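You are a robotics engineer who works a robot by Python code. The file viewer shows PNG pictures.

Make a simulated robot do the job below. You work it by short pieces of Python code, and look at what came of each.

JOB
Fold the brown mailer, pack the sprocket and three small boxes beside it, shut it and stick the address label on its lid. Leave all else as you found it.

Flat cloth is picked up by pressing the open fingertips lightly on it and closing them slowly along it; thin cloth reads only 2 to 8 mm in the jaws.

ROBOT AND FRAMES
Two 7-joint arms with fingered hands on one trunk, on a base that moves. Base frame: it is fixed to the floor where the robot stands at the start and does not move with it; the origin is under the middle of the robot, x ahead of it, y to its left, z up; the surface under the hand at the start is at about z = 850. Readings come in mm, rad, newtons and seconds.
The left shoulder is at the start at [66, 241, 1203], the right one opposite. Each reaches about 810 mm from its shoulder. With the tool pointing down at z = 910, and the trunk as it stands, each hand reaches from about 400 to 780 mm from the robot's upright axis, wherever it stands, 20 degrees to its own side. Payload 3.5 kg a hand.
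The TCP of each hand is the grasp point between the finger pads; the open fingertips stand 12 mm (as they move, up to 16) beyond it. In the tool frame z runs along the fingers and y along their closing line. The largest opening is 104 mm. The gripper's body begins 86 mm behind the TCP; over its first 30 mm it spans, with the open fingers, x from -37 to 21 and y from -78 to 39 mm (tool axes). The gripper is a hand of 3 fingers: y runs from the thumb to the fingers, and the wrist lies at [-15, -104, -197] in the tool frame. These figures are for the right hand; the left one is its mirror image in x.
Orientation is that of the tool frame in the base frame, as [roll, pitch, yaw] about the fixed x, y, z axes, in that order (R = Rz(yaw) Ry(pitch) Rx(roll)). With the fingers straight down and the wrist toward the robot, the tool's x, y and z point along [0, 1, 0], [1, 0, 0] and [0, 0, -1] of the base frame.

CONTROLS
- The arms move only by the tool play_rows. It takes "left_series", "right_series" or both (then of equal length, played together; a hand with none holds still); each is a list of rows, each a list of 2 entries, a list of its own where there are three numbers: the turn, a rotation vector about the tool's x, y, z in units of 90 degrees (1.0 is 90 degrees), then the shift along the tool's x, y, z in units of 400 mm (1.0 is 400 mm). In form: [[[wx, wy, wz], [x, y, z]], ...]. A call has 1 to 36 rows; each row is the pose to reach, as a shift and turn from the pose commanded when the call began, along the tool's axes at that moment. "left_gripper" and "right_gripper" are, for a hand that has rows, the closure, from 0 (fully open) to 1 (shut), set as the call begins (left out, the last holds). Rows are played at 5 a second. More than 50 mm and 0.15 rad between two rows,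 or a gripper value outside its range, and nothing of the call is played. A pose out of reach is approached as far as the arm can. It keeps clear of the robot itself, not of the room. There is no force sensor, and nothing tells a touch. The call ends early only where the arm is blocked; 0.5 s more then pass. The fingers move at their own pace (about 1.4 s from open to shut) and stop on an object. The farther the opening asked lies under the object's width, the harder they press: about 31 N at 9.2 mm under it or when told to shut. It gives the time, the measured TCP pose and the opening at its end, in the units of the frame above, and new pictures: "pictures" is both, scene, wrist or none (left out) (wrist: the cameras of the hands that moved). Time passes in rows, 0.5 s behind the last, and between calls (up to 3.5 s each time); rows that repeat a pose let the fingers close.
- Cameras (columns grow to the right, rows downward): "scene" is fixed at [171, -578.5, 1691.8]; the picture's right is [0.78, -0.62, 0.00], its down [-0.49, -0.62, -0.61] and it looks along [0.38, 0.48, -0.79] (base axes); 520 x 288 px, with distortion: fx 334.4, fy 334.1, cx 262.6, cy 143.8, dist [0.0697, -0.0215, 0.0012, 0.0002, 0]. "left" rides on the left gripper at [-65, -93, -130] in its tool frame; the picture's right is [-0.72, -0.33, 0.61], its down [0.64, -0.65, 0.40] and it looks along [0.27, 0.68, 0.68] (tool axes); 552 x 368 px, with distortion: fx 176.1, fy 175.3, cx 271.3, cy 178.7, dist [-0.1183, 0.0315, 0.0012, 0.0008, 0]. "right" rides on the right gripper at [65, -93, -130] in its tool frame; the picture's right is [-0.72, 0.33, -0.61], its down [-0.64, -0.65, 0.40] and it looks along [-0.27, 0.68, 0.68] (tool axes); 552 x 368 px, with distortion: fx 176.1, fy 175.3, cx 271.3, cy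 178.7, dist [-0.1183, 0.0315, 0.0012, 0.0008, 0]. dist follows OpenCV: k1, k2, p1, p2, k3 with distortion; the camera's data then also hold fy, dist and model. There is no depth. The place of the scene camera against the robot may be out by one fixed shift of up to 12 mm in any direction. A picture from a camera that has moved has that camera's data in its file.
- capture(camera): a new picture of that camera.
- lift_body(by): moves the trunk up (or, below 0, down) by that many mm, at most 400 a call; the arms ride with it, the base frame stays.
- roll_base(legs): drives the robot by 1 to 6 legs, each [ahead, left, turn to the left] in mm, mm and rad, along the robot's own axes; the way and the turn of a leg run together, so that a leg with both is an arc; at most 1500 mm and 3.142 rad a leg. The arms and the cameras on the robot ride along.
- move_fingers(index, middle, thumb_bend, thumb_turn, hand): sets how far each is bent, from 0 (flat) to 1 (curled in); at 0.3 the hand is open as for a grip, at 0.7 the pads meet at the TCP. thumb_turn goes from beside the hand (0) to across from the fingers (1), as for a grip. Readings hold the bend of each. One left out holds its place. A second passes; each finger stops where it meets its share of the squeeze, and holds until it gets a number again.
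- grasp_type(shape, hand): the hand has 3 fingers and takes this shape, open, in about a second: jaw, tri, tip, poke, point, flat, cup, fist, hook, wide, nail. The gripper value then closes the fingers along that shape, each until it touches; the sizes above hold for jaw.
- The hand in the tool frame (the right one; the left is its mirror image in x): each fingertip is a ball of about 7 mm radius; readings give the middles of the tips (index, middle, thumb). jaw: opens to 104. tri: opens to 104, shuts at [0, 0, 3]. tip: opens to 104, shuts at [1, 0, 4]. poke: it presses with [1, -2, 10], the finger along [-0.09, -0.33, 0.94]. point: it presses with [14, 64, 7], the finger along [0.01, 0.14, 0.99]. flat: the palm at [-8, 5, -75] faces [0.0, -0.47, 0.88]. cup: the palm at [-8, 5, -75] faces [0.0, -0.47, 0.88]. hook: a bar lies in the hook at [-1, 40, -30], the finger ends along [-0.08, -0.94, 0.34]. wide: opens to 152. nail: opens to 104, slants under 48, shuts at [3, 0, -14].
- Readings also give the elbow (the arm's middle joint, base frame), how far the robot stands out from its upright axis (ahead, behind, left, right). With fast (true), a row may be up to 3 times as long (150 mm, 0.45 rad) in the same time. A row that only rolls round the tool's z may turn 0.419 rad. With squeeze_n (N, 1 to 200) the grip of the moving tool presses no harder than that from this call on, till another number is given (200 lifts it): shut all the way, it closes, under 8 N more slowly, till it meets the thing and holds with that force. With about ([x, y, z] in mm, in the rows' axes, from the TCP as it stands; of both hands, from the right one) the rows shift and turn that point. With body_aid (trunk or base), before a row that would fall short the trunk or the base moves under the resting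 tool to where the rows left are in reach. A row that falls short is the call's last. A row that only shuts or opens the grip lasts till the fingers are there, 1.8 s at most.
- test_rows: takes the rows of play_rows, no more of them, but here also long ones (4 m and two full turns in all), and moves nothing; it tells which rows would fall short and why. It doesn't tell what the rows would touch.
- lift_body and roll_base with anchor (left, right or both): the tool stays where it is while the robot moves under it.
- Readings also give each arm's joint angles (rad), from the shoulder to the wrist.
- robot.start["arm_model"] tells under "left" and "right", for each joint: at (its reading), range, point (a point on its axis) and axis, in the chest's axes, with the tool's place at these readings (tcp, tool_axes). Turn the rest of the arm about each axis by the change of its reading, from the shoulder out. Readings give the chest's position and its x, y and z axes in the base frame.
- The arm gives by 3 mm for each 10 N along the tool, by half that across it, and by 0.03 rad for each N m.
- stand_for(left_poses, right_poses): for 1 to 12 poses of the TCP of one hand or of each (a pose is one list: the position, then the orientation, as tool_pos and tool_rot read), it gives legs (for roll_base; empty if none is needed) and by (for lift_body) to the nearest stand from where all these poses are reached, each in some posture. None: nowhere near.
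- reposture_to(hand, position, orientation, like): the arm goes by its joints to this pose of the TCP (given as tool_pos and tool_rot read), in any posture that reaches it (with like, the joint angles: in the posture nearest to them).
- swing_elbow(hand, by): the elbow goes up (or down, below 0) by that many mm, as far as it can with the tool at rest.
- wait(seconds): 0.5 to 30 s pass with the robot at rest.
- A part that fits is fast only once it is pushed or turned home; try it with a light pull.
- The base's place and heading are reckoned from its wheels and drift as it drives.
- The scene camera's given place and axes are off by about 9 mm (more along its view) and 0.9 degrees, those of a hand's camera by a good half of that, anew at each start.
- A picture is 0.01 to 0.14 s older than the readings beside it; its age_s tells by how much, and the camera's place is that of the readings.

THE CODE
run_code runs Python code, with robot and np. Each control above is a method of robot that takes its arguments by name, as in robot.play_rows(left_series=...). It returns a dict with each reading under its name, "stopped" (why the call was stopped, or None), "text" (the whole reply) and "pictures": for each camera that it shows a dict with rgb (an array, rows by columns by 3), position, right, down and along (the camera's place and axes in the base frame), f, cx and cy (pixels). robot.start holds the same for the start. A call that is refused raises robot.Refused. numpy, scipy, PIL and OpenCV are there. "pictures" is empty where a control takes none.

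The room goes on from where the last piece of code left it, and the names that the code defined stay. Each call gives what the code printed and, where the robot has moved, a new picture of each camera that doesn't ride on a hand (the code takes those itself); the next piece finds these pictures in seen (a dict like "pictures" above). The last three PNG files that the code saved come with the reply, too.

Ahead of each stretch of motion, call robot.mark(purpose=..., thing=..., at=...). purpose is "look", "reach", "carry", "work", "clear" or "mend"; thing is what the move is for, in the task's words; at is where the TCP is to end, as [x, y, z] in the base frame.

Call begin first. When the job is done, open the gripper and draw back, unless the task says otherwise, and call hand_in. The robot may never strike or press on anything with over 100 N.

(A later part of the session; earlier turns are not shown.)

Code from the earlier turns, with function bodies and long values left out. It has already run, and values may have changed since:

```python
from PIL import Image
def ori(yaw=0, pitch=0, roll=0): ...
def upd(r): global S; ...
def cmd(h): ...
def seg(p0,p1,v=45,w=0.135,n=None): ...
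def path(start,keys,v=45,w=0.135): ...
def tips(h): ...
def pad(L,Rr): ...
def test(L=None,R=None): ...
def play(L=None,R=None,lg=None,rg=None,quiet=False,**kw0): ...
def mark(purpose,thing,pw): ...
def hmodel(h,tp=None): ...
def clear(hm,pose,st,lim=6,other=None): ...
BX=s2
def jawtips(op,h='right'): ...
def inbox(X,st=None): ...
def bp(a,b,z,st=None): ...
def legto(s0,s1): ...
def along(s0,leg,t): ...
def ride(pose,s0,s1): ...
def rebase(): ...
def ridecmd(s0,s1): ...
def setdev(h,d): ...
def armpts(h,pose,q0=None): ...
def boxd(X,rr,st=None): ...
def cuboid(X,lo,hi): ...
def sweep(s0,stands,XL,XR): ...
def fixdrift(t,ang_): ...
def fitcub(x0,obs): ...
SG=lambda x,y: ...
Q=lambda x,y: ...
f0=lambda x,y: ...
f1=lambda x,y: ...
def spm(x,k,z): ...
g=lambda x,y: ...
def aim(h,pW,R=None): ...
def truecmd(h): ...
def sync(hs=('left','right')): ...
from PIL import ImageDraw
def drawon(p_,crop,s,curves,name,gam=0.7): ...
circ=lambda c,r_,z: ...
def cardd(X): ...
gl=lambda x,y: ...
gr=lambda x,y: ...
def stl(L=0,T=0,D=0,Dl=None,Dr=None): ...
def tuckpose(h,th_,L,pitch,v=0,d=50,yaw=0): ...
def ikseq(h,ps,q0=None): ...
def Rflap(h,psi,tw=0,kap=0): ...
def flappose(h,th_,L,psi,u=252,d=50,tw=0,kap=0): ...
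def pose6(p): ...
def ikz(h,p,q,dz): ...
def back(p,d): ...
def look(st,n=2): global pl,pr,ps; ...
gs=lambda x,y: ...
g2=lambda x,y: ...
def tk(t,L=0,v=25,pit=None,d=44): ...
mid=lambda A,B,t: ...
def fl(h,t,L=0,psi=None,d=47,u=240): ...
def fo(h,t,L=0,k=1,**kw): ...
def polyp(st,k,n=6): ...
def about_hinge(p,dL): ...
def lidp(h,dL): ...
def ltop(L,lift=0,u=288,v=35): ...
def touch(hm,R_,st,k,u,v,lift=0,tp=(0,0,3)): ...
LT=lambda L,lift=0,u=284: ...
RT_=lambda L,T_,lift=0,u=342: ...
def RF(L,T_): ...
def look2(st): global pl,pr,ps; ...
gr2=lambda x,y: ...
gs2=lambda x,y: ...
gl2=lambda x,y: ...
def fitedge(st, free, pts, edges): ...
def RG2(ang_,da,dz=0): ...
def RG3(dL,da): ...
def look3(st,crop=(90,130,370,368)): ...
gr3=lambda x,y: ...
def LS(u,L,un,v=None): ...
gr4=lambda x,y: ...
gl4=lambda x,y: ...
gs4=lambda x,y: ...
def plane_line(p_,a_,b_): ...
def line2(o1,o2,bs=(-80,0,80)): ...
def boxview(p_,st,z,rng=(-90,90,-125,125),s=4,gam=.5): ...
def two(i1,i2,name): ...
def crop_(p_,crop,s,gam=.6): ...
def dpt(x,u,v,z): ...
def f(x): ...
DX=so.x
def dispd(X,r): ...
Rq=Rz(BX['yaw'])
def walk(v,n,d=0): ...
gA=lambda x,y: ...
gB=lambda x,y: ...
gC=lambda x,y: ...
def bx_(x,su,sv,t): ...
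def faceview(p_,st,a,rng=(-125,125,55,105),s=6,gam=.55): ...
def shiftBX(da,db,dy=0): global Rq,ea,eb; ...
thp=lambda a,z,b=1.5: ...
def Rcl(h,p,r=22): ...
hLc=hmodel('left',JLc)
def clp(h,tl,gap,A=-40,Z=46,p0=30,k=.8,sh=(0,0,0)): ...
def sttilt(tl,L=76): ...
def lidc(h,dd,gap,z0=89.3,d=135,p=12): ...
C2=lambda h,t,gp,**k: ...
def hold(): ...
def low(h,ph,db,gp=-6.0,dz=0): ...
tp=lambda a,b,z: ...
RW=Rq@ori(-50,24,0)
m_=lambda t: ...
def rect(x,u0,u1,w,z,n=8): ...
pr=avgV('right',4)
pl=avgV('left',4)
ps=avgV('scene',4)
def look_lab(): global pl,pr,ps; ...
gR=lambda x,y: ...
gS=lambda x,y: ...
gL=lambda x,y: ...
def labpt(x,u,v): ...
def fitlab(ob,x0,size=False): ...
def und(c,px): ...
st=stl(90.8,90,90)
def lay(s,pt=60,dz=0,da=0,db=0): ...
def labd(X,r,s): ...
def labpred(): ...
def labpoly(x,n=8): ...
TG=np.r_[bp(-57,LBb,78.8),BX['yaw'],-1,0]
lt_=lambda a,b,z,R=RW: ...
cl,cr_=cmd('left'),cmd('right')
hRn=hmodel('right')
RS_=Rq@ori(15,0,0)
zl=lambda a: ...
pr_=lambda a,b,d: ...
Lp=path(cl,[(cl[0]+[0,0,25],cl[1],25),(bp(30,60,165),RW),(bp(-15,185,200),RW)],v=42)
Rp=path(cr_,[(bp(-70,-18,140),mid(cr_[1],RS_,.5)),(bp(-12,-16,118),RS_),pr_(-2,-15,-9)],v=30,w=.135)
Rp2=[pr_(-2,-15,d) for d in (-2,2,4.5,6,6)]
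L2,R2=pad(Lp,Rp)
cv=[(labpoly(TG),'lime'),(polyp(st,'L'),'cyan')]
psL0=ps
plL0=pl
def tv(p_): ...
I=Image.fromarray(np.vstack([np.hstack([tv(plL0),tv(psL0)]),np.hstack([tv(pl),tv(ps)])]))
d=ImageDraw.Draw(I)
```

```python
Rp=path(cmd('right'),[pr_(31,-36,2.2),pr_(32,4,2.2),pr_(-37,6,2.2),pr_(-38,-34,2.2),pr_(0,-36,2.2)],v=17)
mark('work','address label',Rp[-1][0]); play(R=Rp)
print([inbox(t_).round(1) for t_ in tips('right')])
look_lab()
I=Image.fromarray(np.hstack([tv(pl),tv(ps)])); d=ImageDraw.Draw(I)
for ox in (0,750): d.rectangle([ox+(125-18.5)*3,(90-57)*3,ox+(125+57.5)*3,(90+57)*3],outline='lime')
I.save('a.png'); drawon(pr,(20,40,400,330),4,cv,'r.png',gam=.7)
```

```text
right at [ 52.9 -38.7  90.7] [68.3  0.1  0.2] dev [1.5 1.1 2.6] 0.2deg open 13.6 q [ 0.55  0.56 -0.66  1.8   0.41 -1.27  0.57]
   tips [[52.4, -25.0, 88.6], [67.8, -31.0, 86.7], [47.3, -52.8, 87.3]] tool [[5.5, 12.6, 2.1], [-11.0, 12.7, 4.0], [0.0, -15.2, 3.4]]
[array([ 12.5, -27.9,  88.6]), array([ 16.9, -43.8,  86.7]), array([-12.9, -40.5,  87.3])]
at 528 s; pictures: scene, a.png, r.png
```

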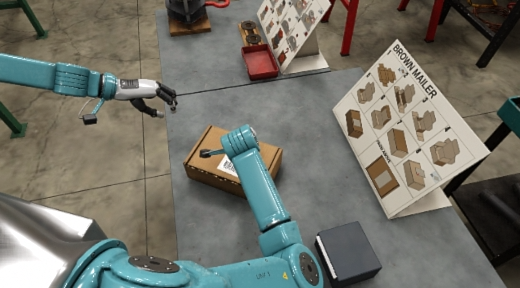

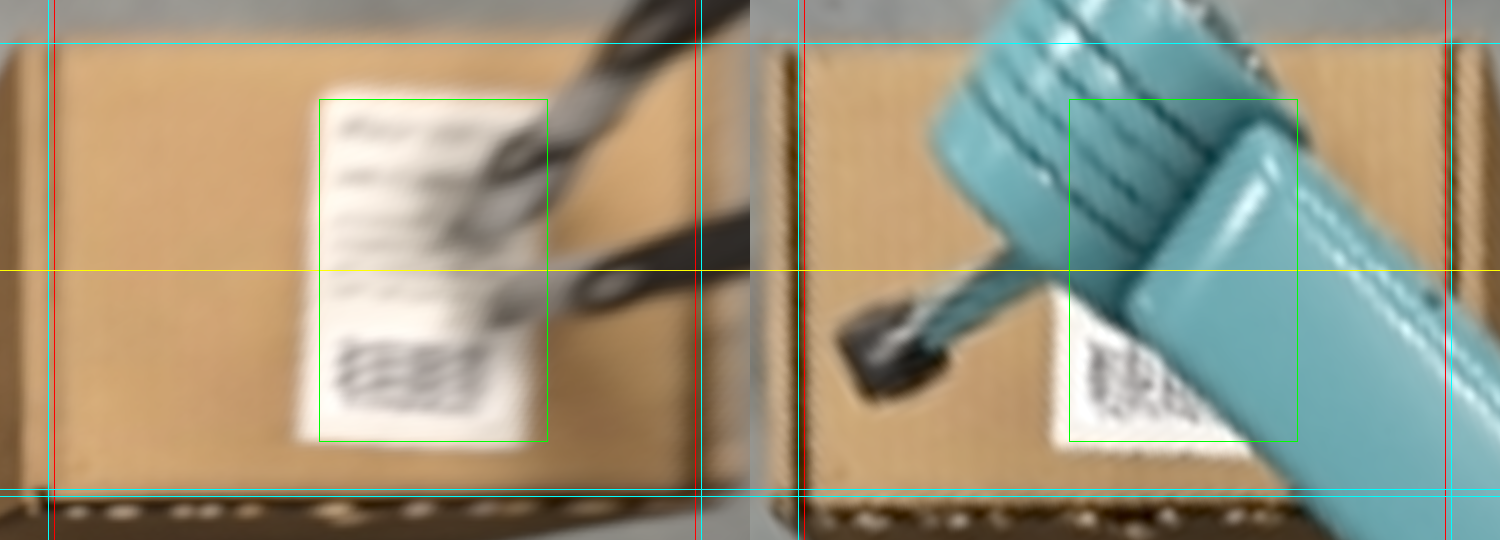

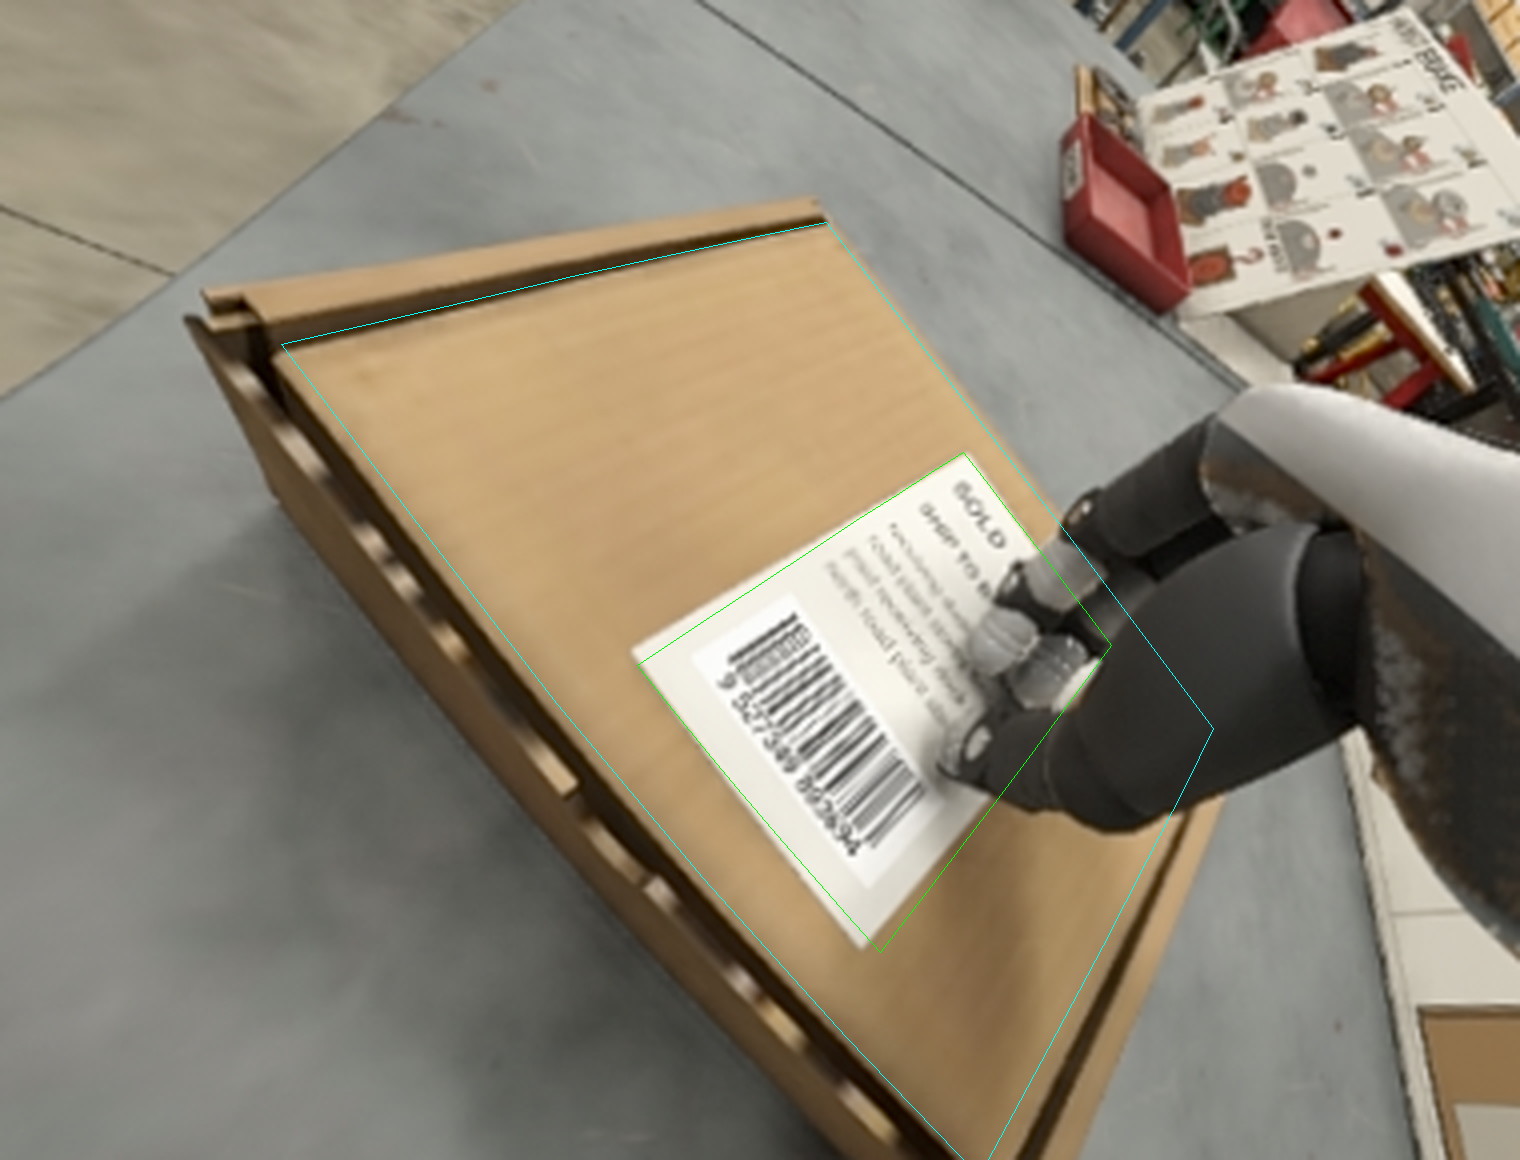

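```python
cl,cr_=cmd('left'),cmd('right')
pEnd=(bp(-45,-215,215),Rq@ori(12,14,0))
mark('clear','brown mailer',pEnd[0])
Rp=path(cr_,[(cr_[0]+[0,0,22],cr_[1],22),(bp(-15,-75,165),mid(cr_[1],pEnd[1],.3)),pEnd],v=40)
Lp=seg(cl,(bp(-40,215,225),RW),n=len(Rp))
test(L=Lp,R=Rp)
play(L=Lp[:1],R=Rp[:1],quiet=True)
play(L=Lp[1:],R=Rp[1:],lg=0,rg=0)
upd(robot.wait(seconds=2))
look_lab()
drawon(ps,(170,110,300,215),11,[],'s.png',gam=.85); drawon(pr,(0,0,552,368),3,[],'r.png',gam=.7); drawon(pl,(260,40,552,330),5,[],'l.png',gam=.7)
```

```text
7 rows: every row is in reach
left fingertips at the last pose, as now bent (base frame): [[333.0, 64.0, 1078.0], [340.0, 80.0, 1078.0], [305.0, 81.0, 1065.0]]
right fingertips at the last pose, as now bent (base frame): [[528.0, -290.0, 1065.0], [540.0, -302.0, 1065.0], [512.0, -312.0, 1059.0]]
left at [-171.8   79.   224.2] [ 3.1 24.   0.2] dev [ 1.5  0.1 -0.8] 0.2deg open 98.7 q [ 1.75  0.77 -2.06  1.88  0.74 -0.13  0.84]
   tips [[-117.6, 76.0, 244.8], [-117.0, 93.2, 244.7], [-225.6, 75.9, 197.9]] tool [[-5.8, 57.7, 3.1], [11.3, 59.1, 3.9], [-0.3, -59.9, 2.1]]
right at [ 166.1 -180.5  212.5] [64.9 13.9  0.1] dev [-1.5  2.8 -2.5] 0.3deg open 101.5 q [-0.1   1.24  0.04  2.24  0.73 -0.92  0.68]
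   tips [[185.4, -125.8, 224.7], [200.7, -133.0, 222.5], [141.1, -232.7, 196.8]] tool [[5.7, 59.0, 2.0], [-11.2, 58.4, 4.1], [0.4, -60.0, 1.3]]
at 533 s; pictures: scene, s.png, r.png, l.png
```

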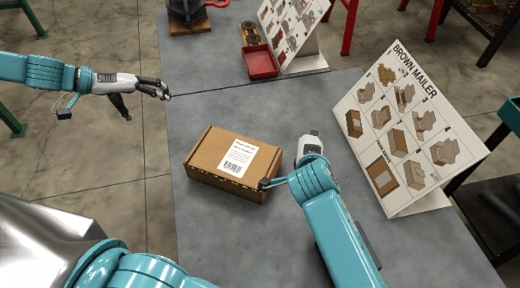

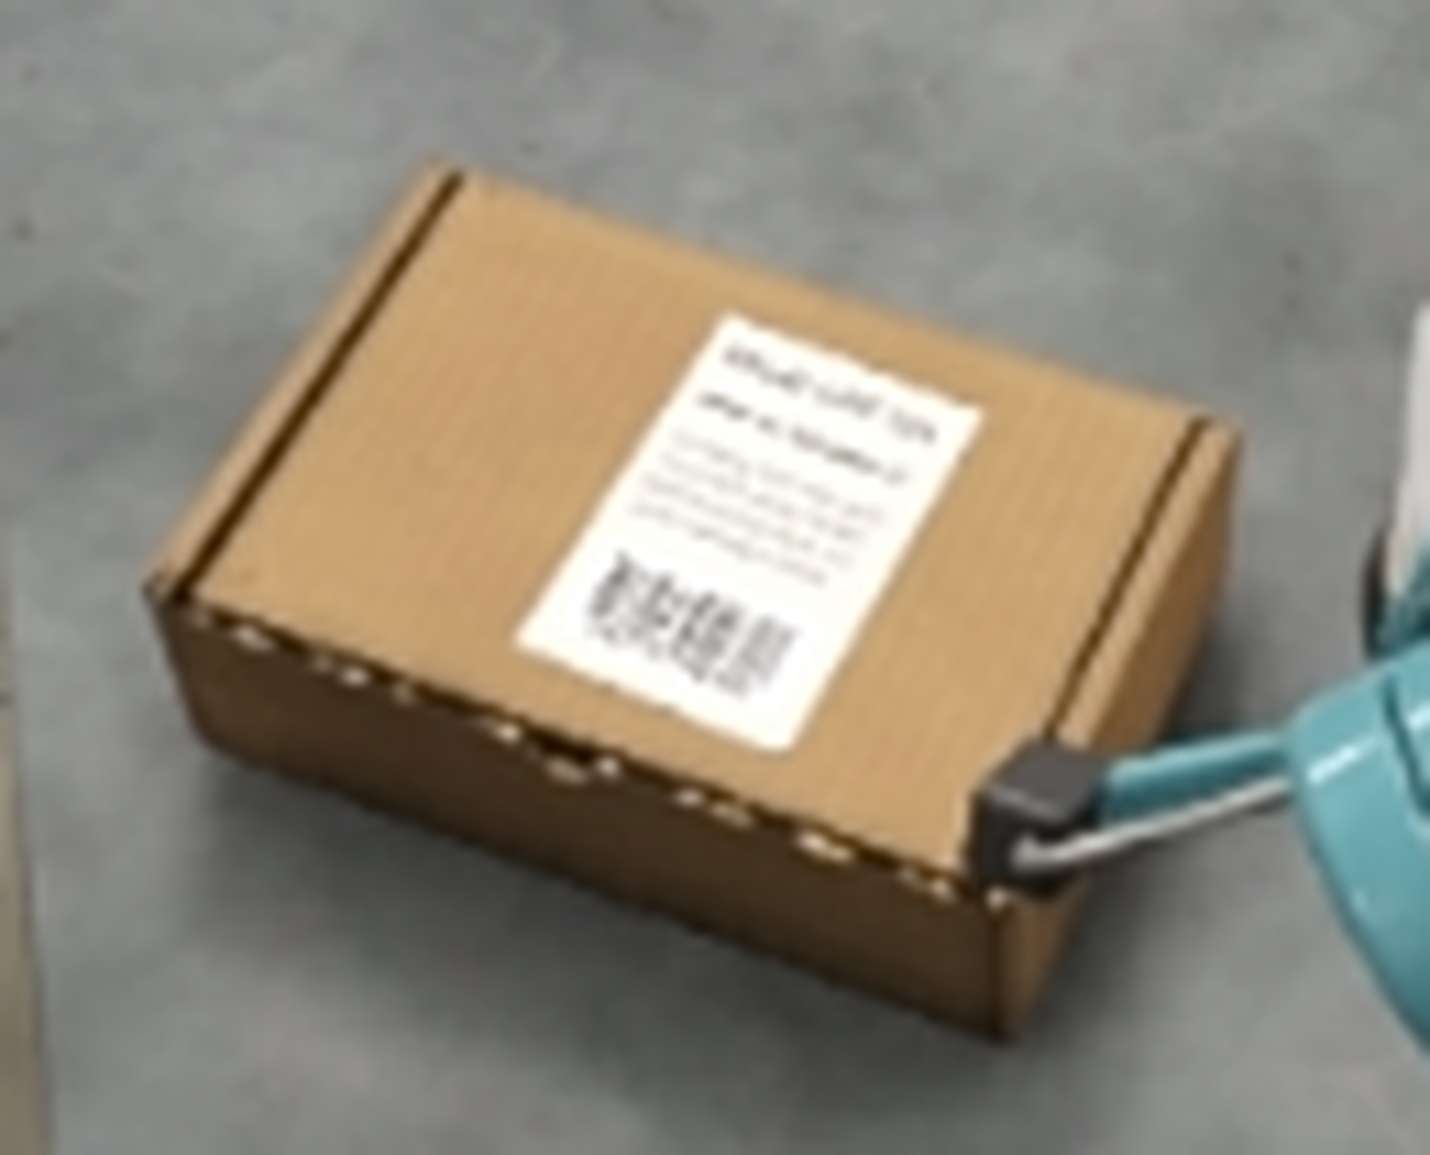

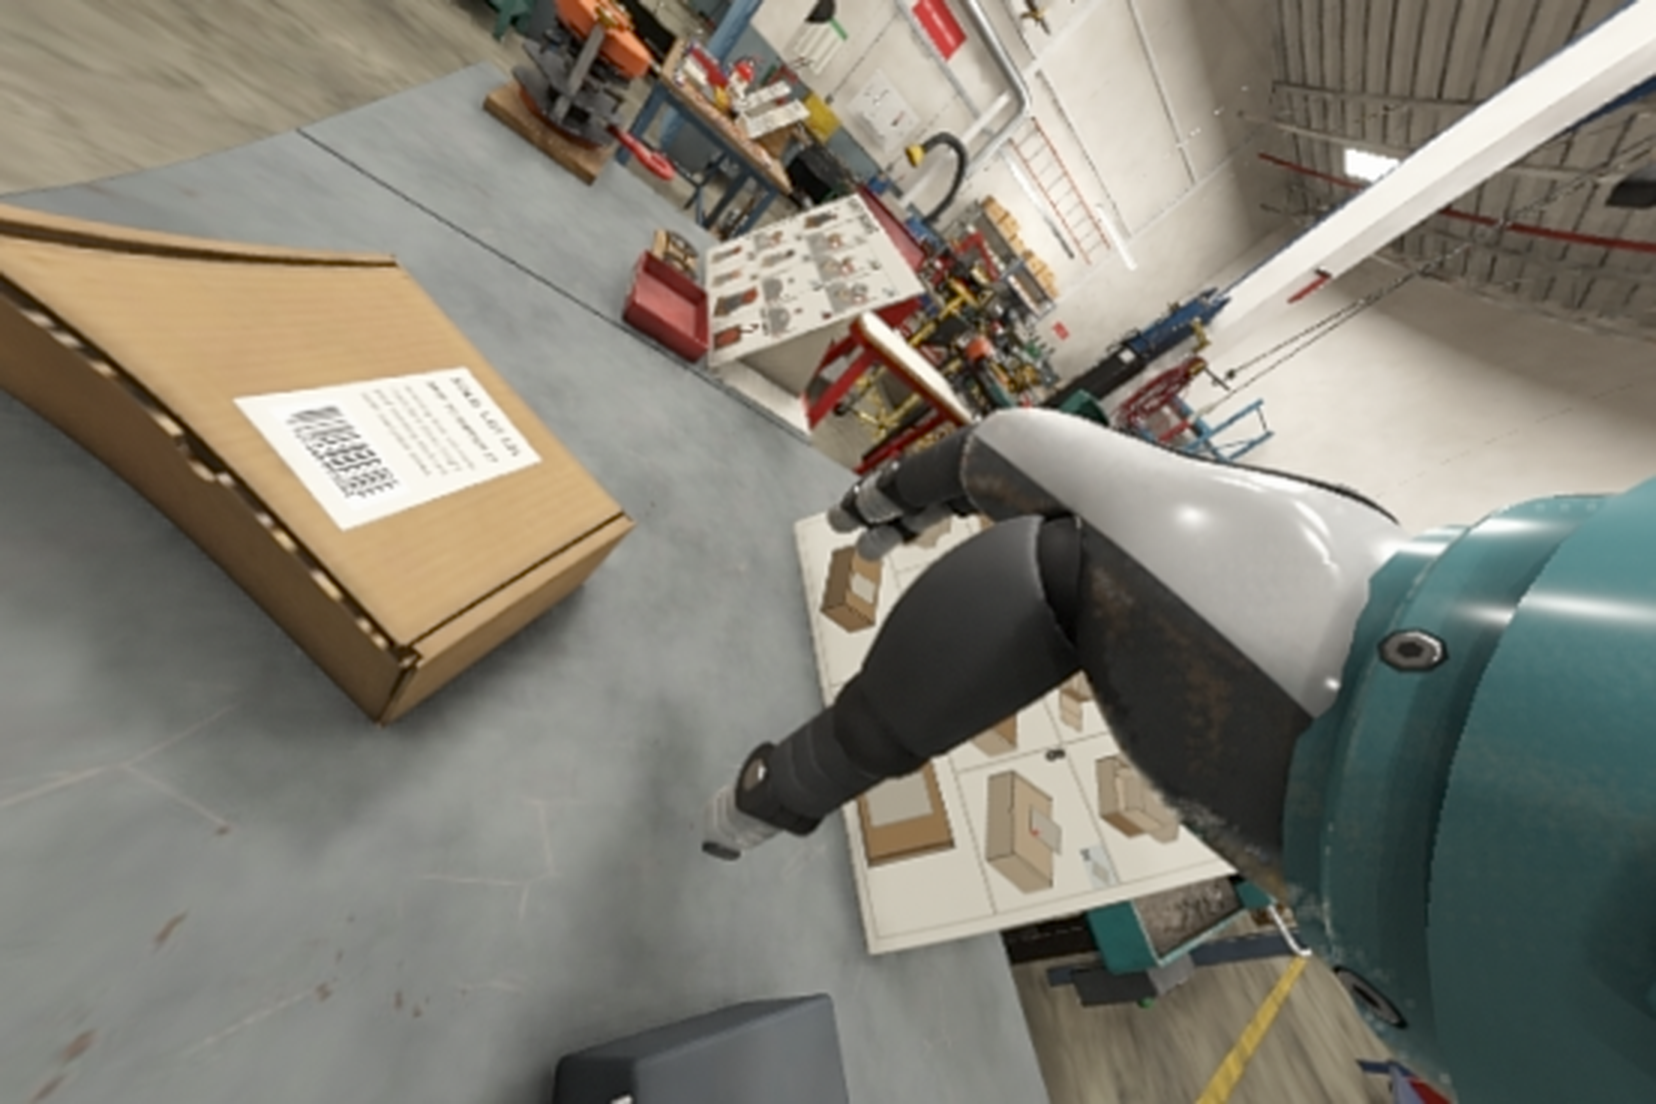

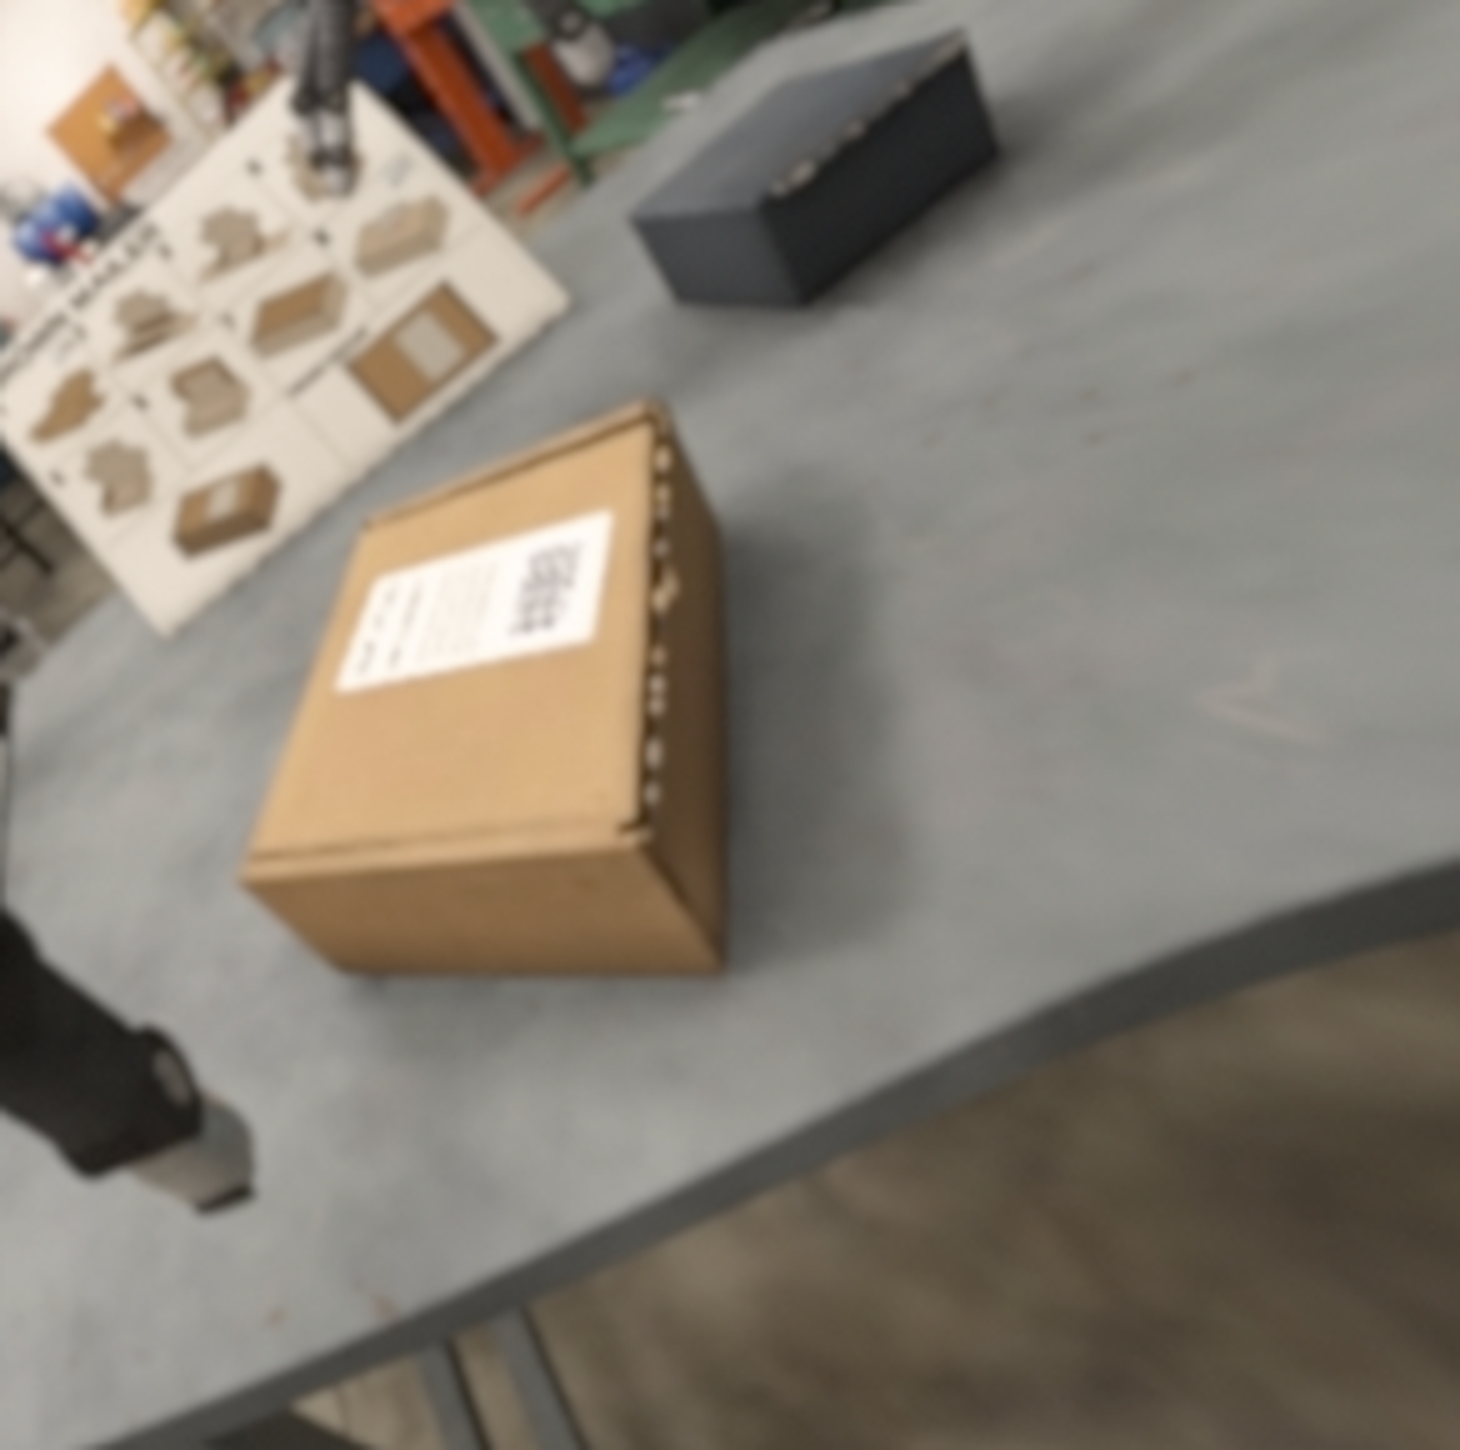

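```python
A=np.asarray(robot.start['pictures']['scene']['rgb']).astype(np.uint8); B=np.clip(np.asarray(ps['rgb']),0,255).astype(np.uint8)
Image.fromarray(np.vstack([A,B])).resize((1300,1440),Image.LANCZOS).save('a.png')
drawon(pl,(370,40,480,115),10,[(rect(DX,0,DX[3],DX[4],0),'cyan'),(rect(DX,0,DX[3],DX[4],DX[5]),'red')],'l.png')
```

```text
at 533 s; pictures: a.png, l.png
```

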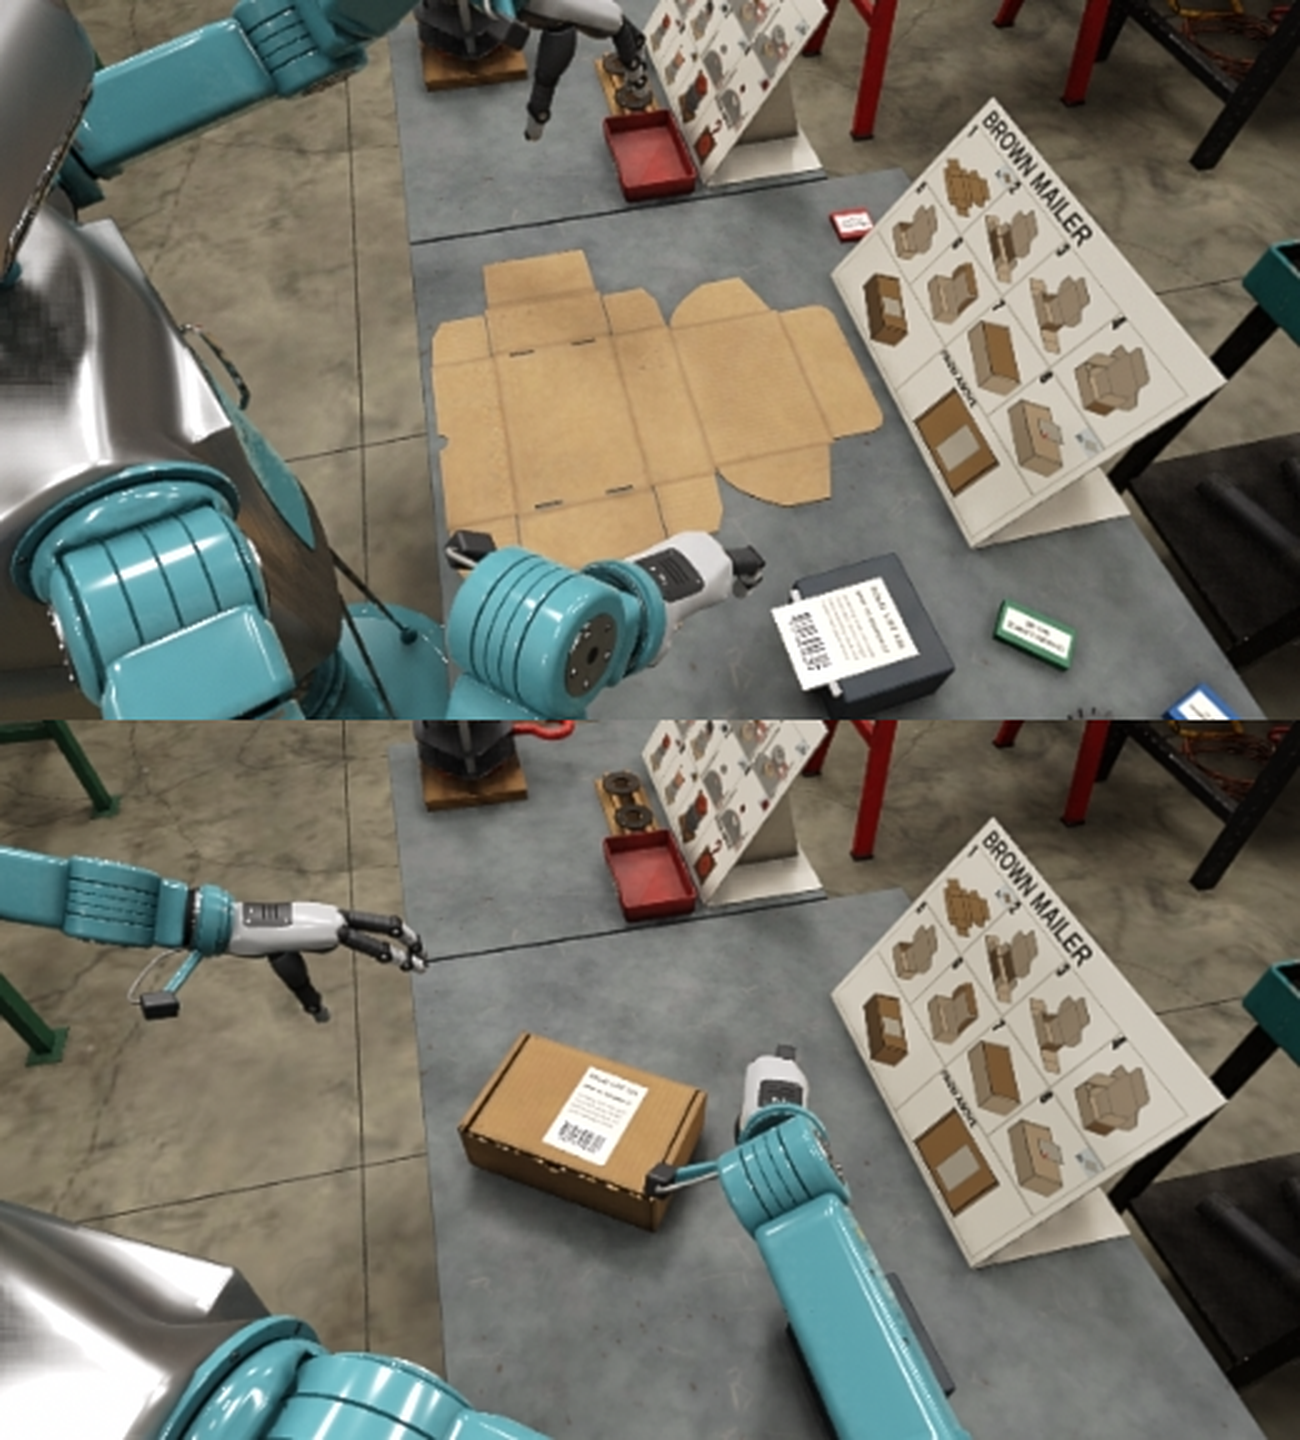

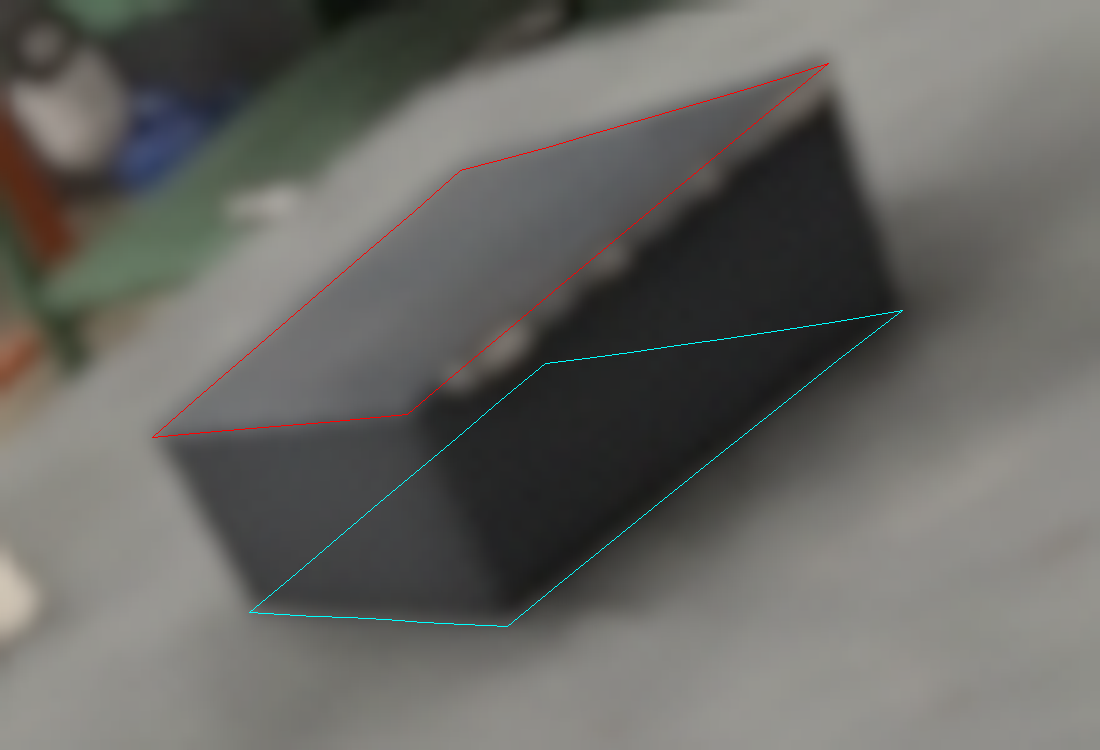

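Request:
hand_in()

```text
Handed in.
```

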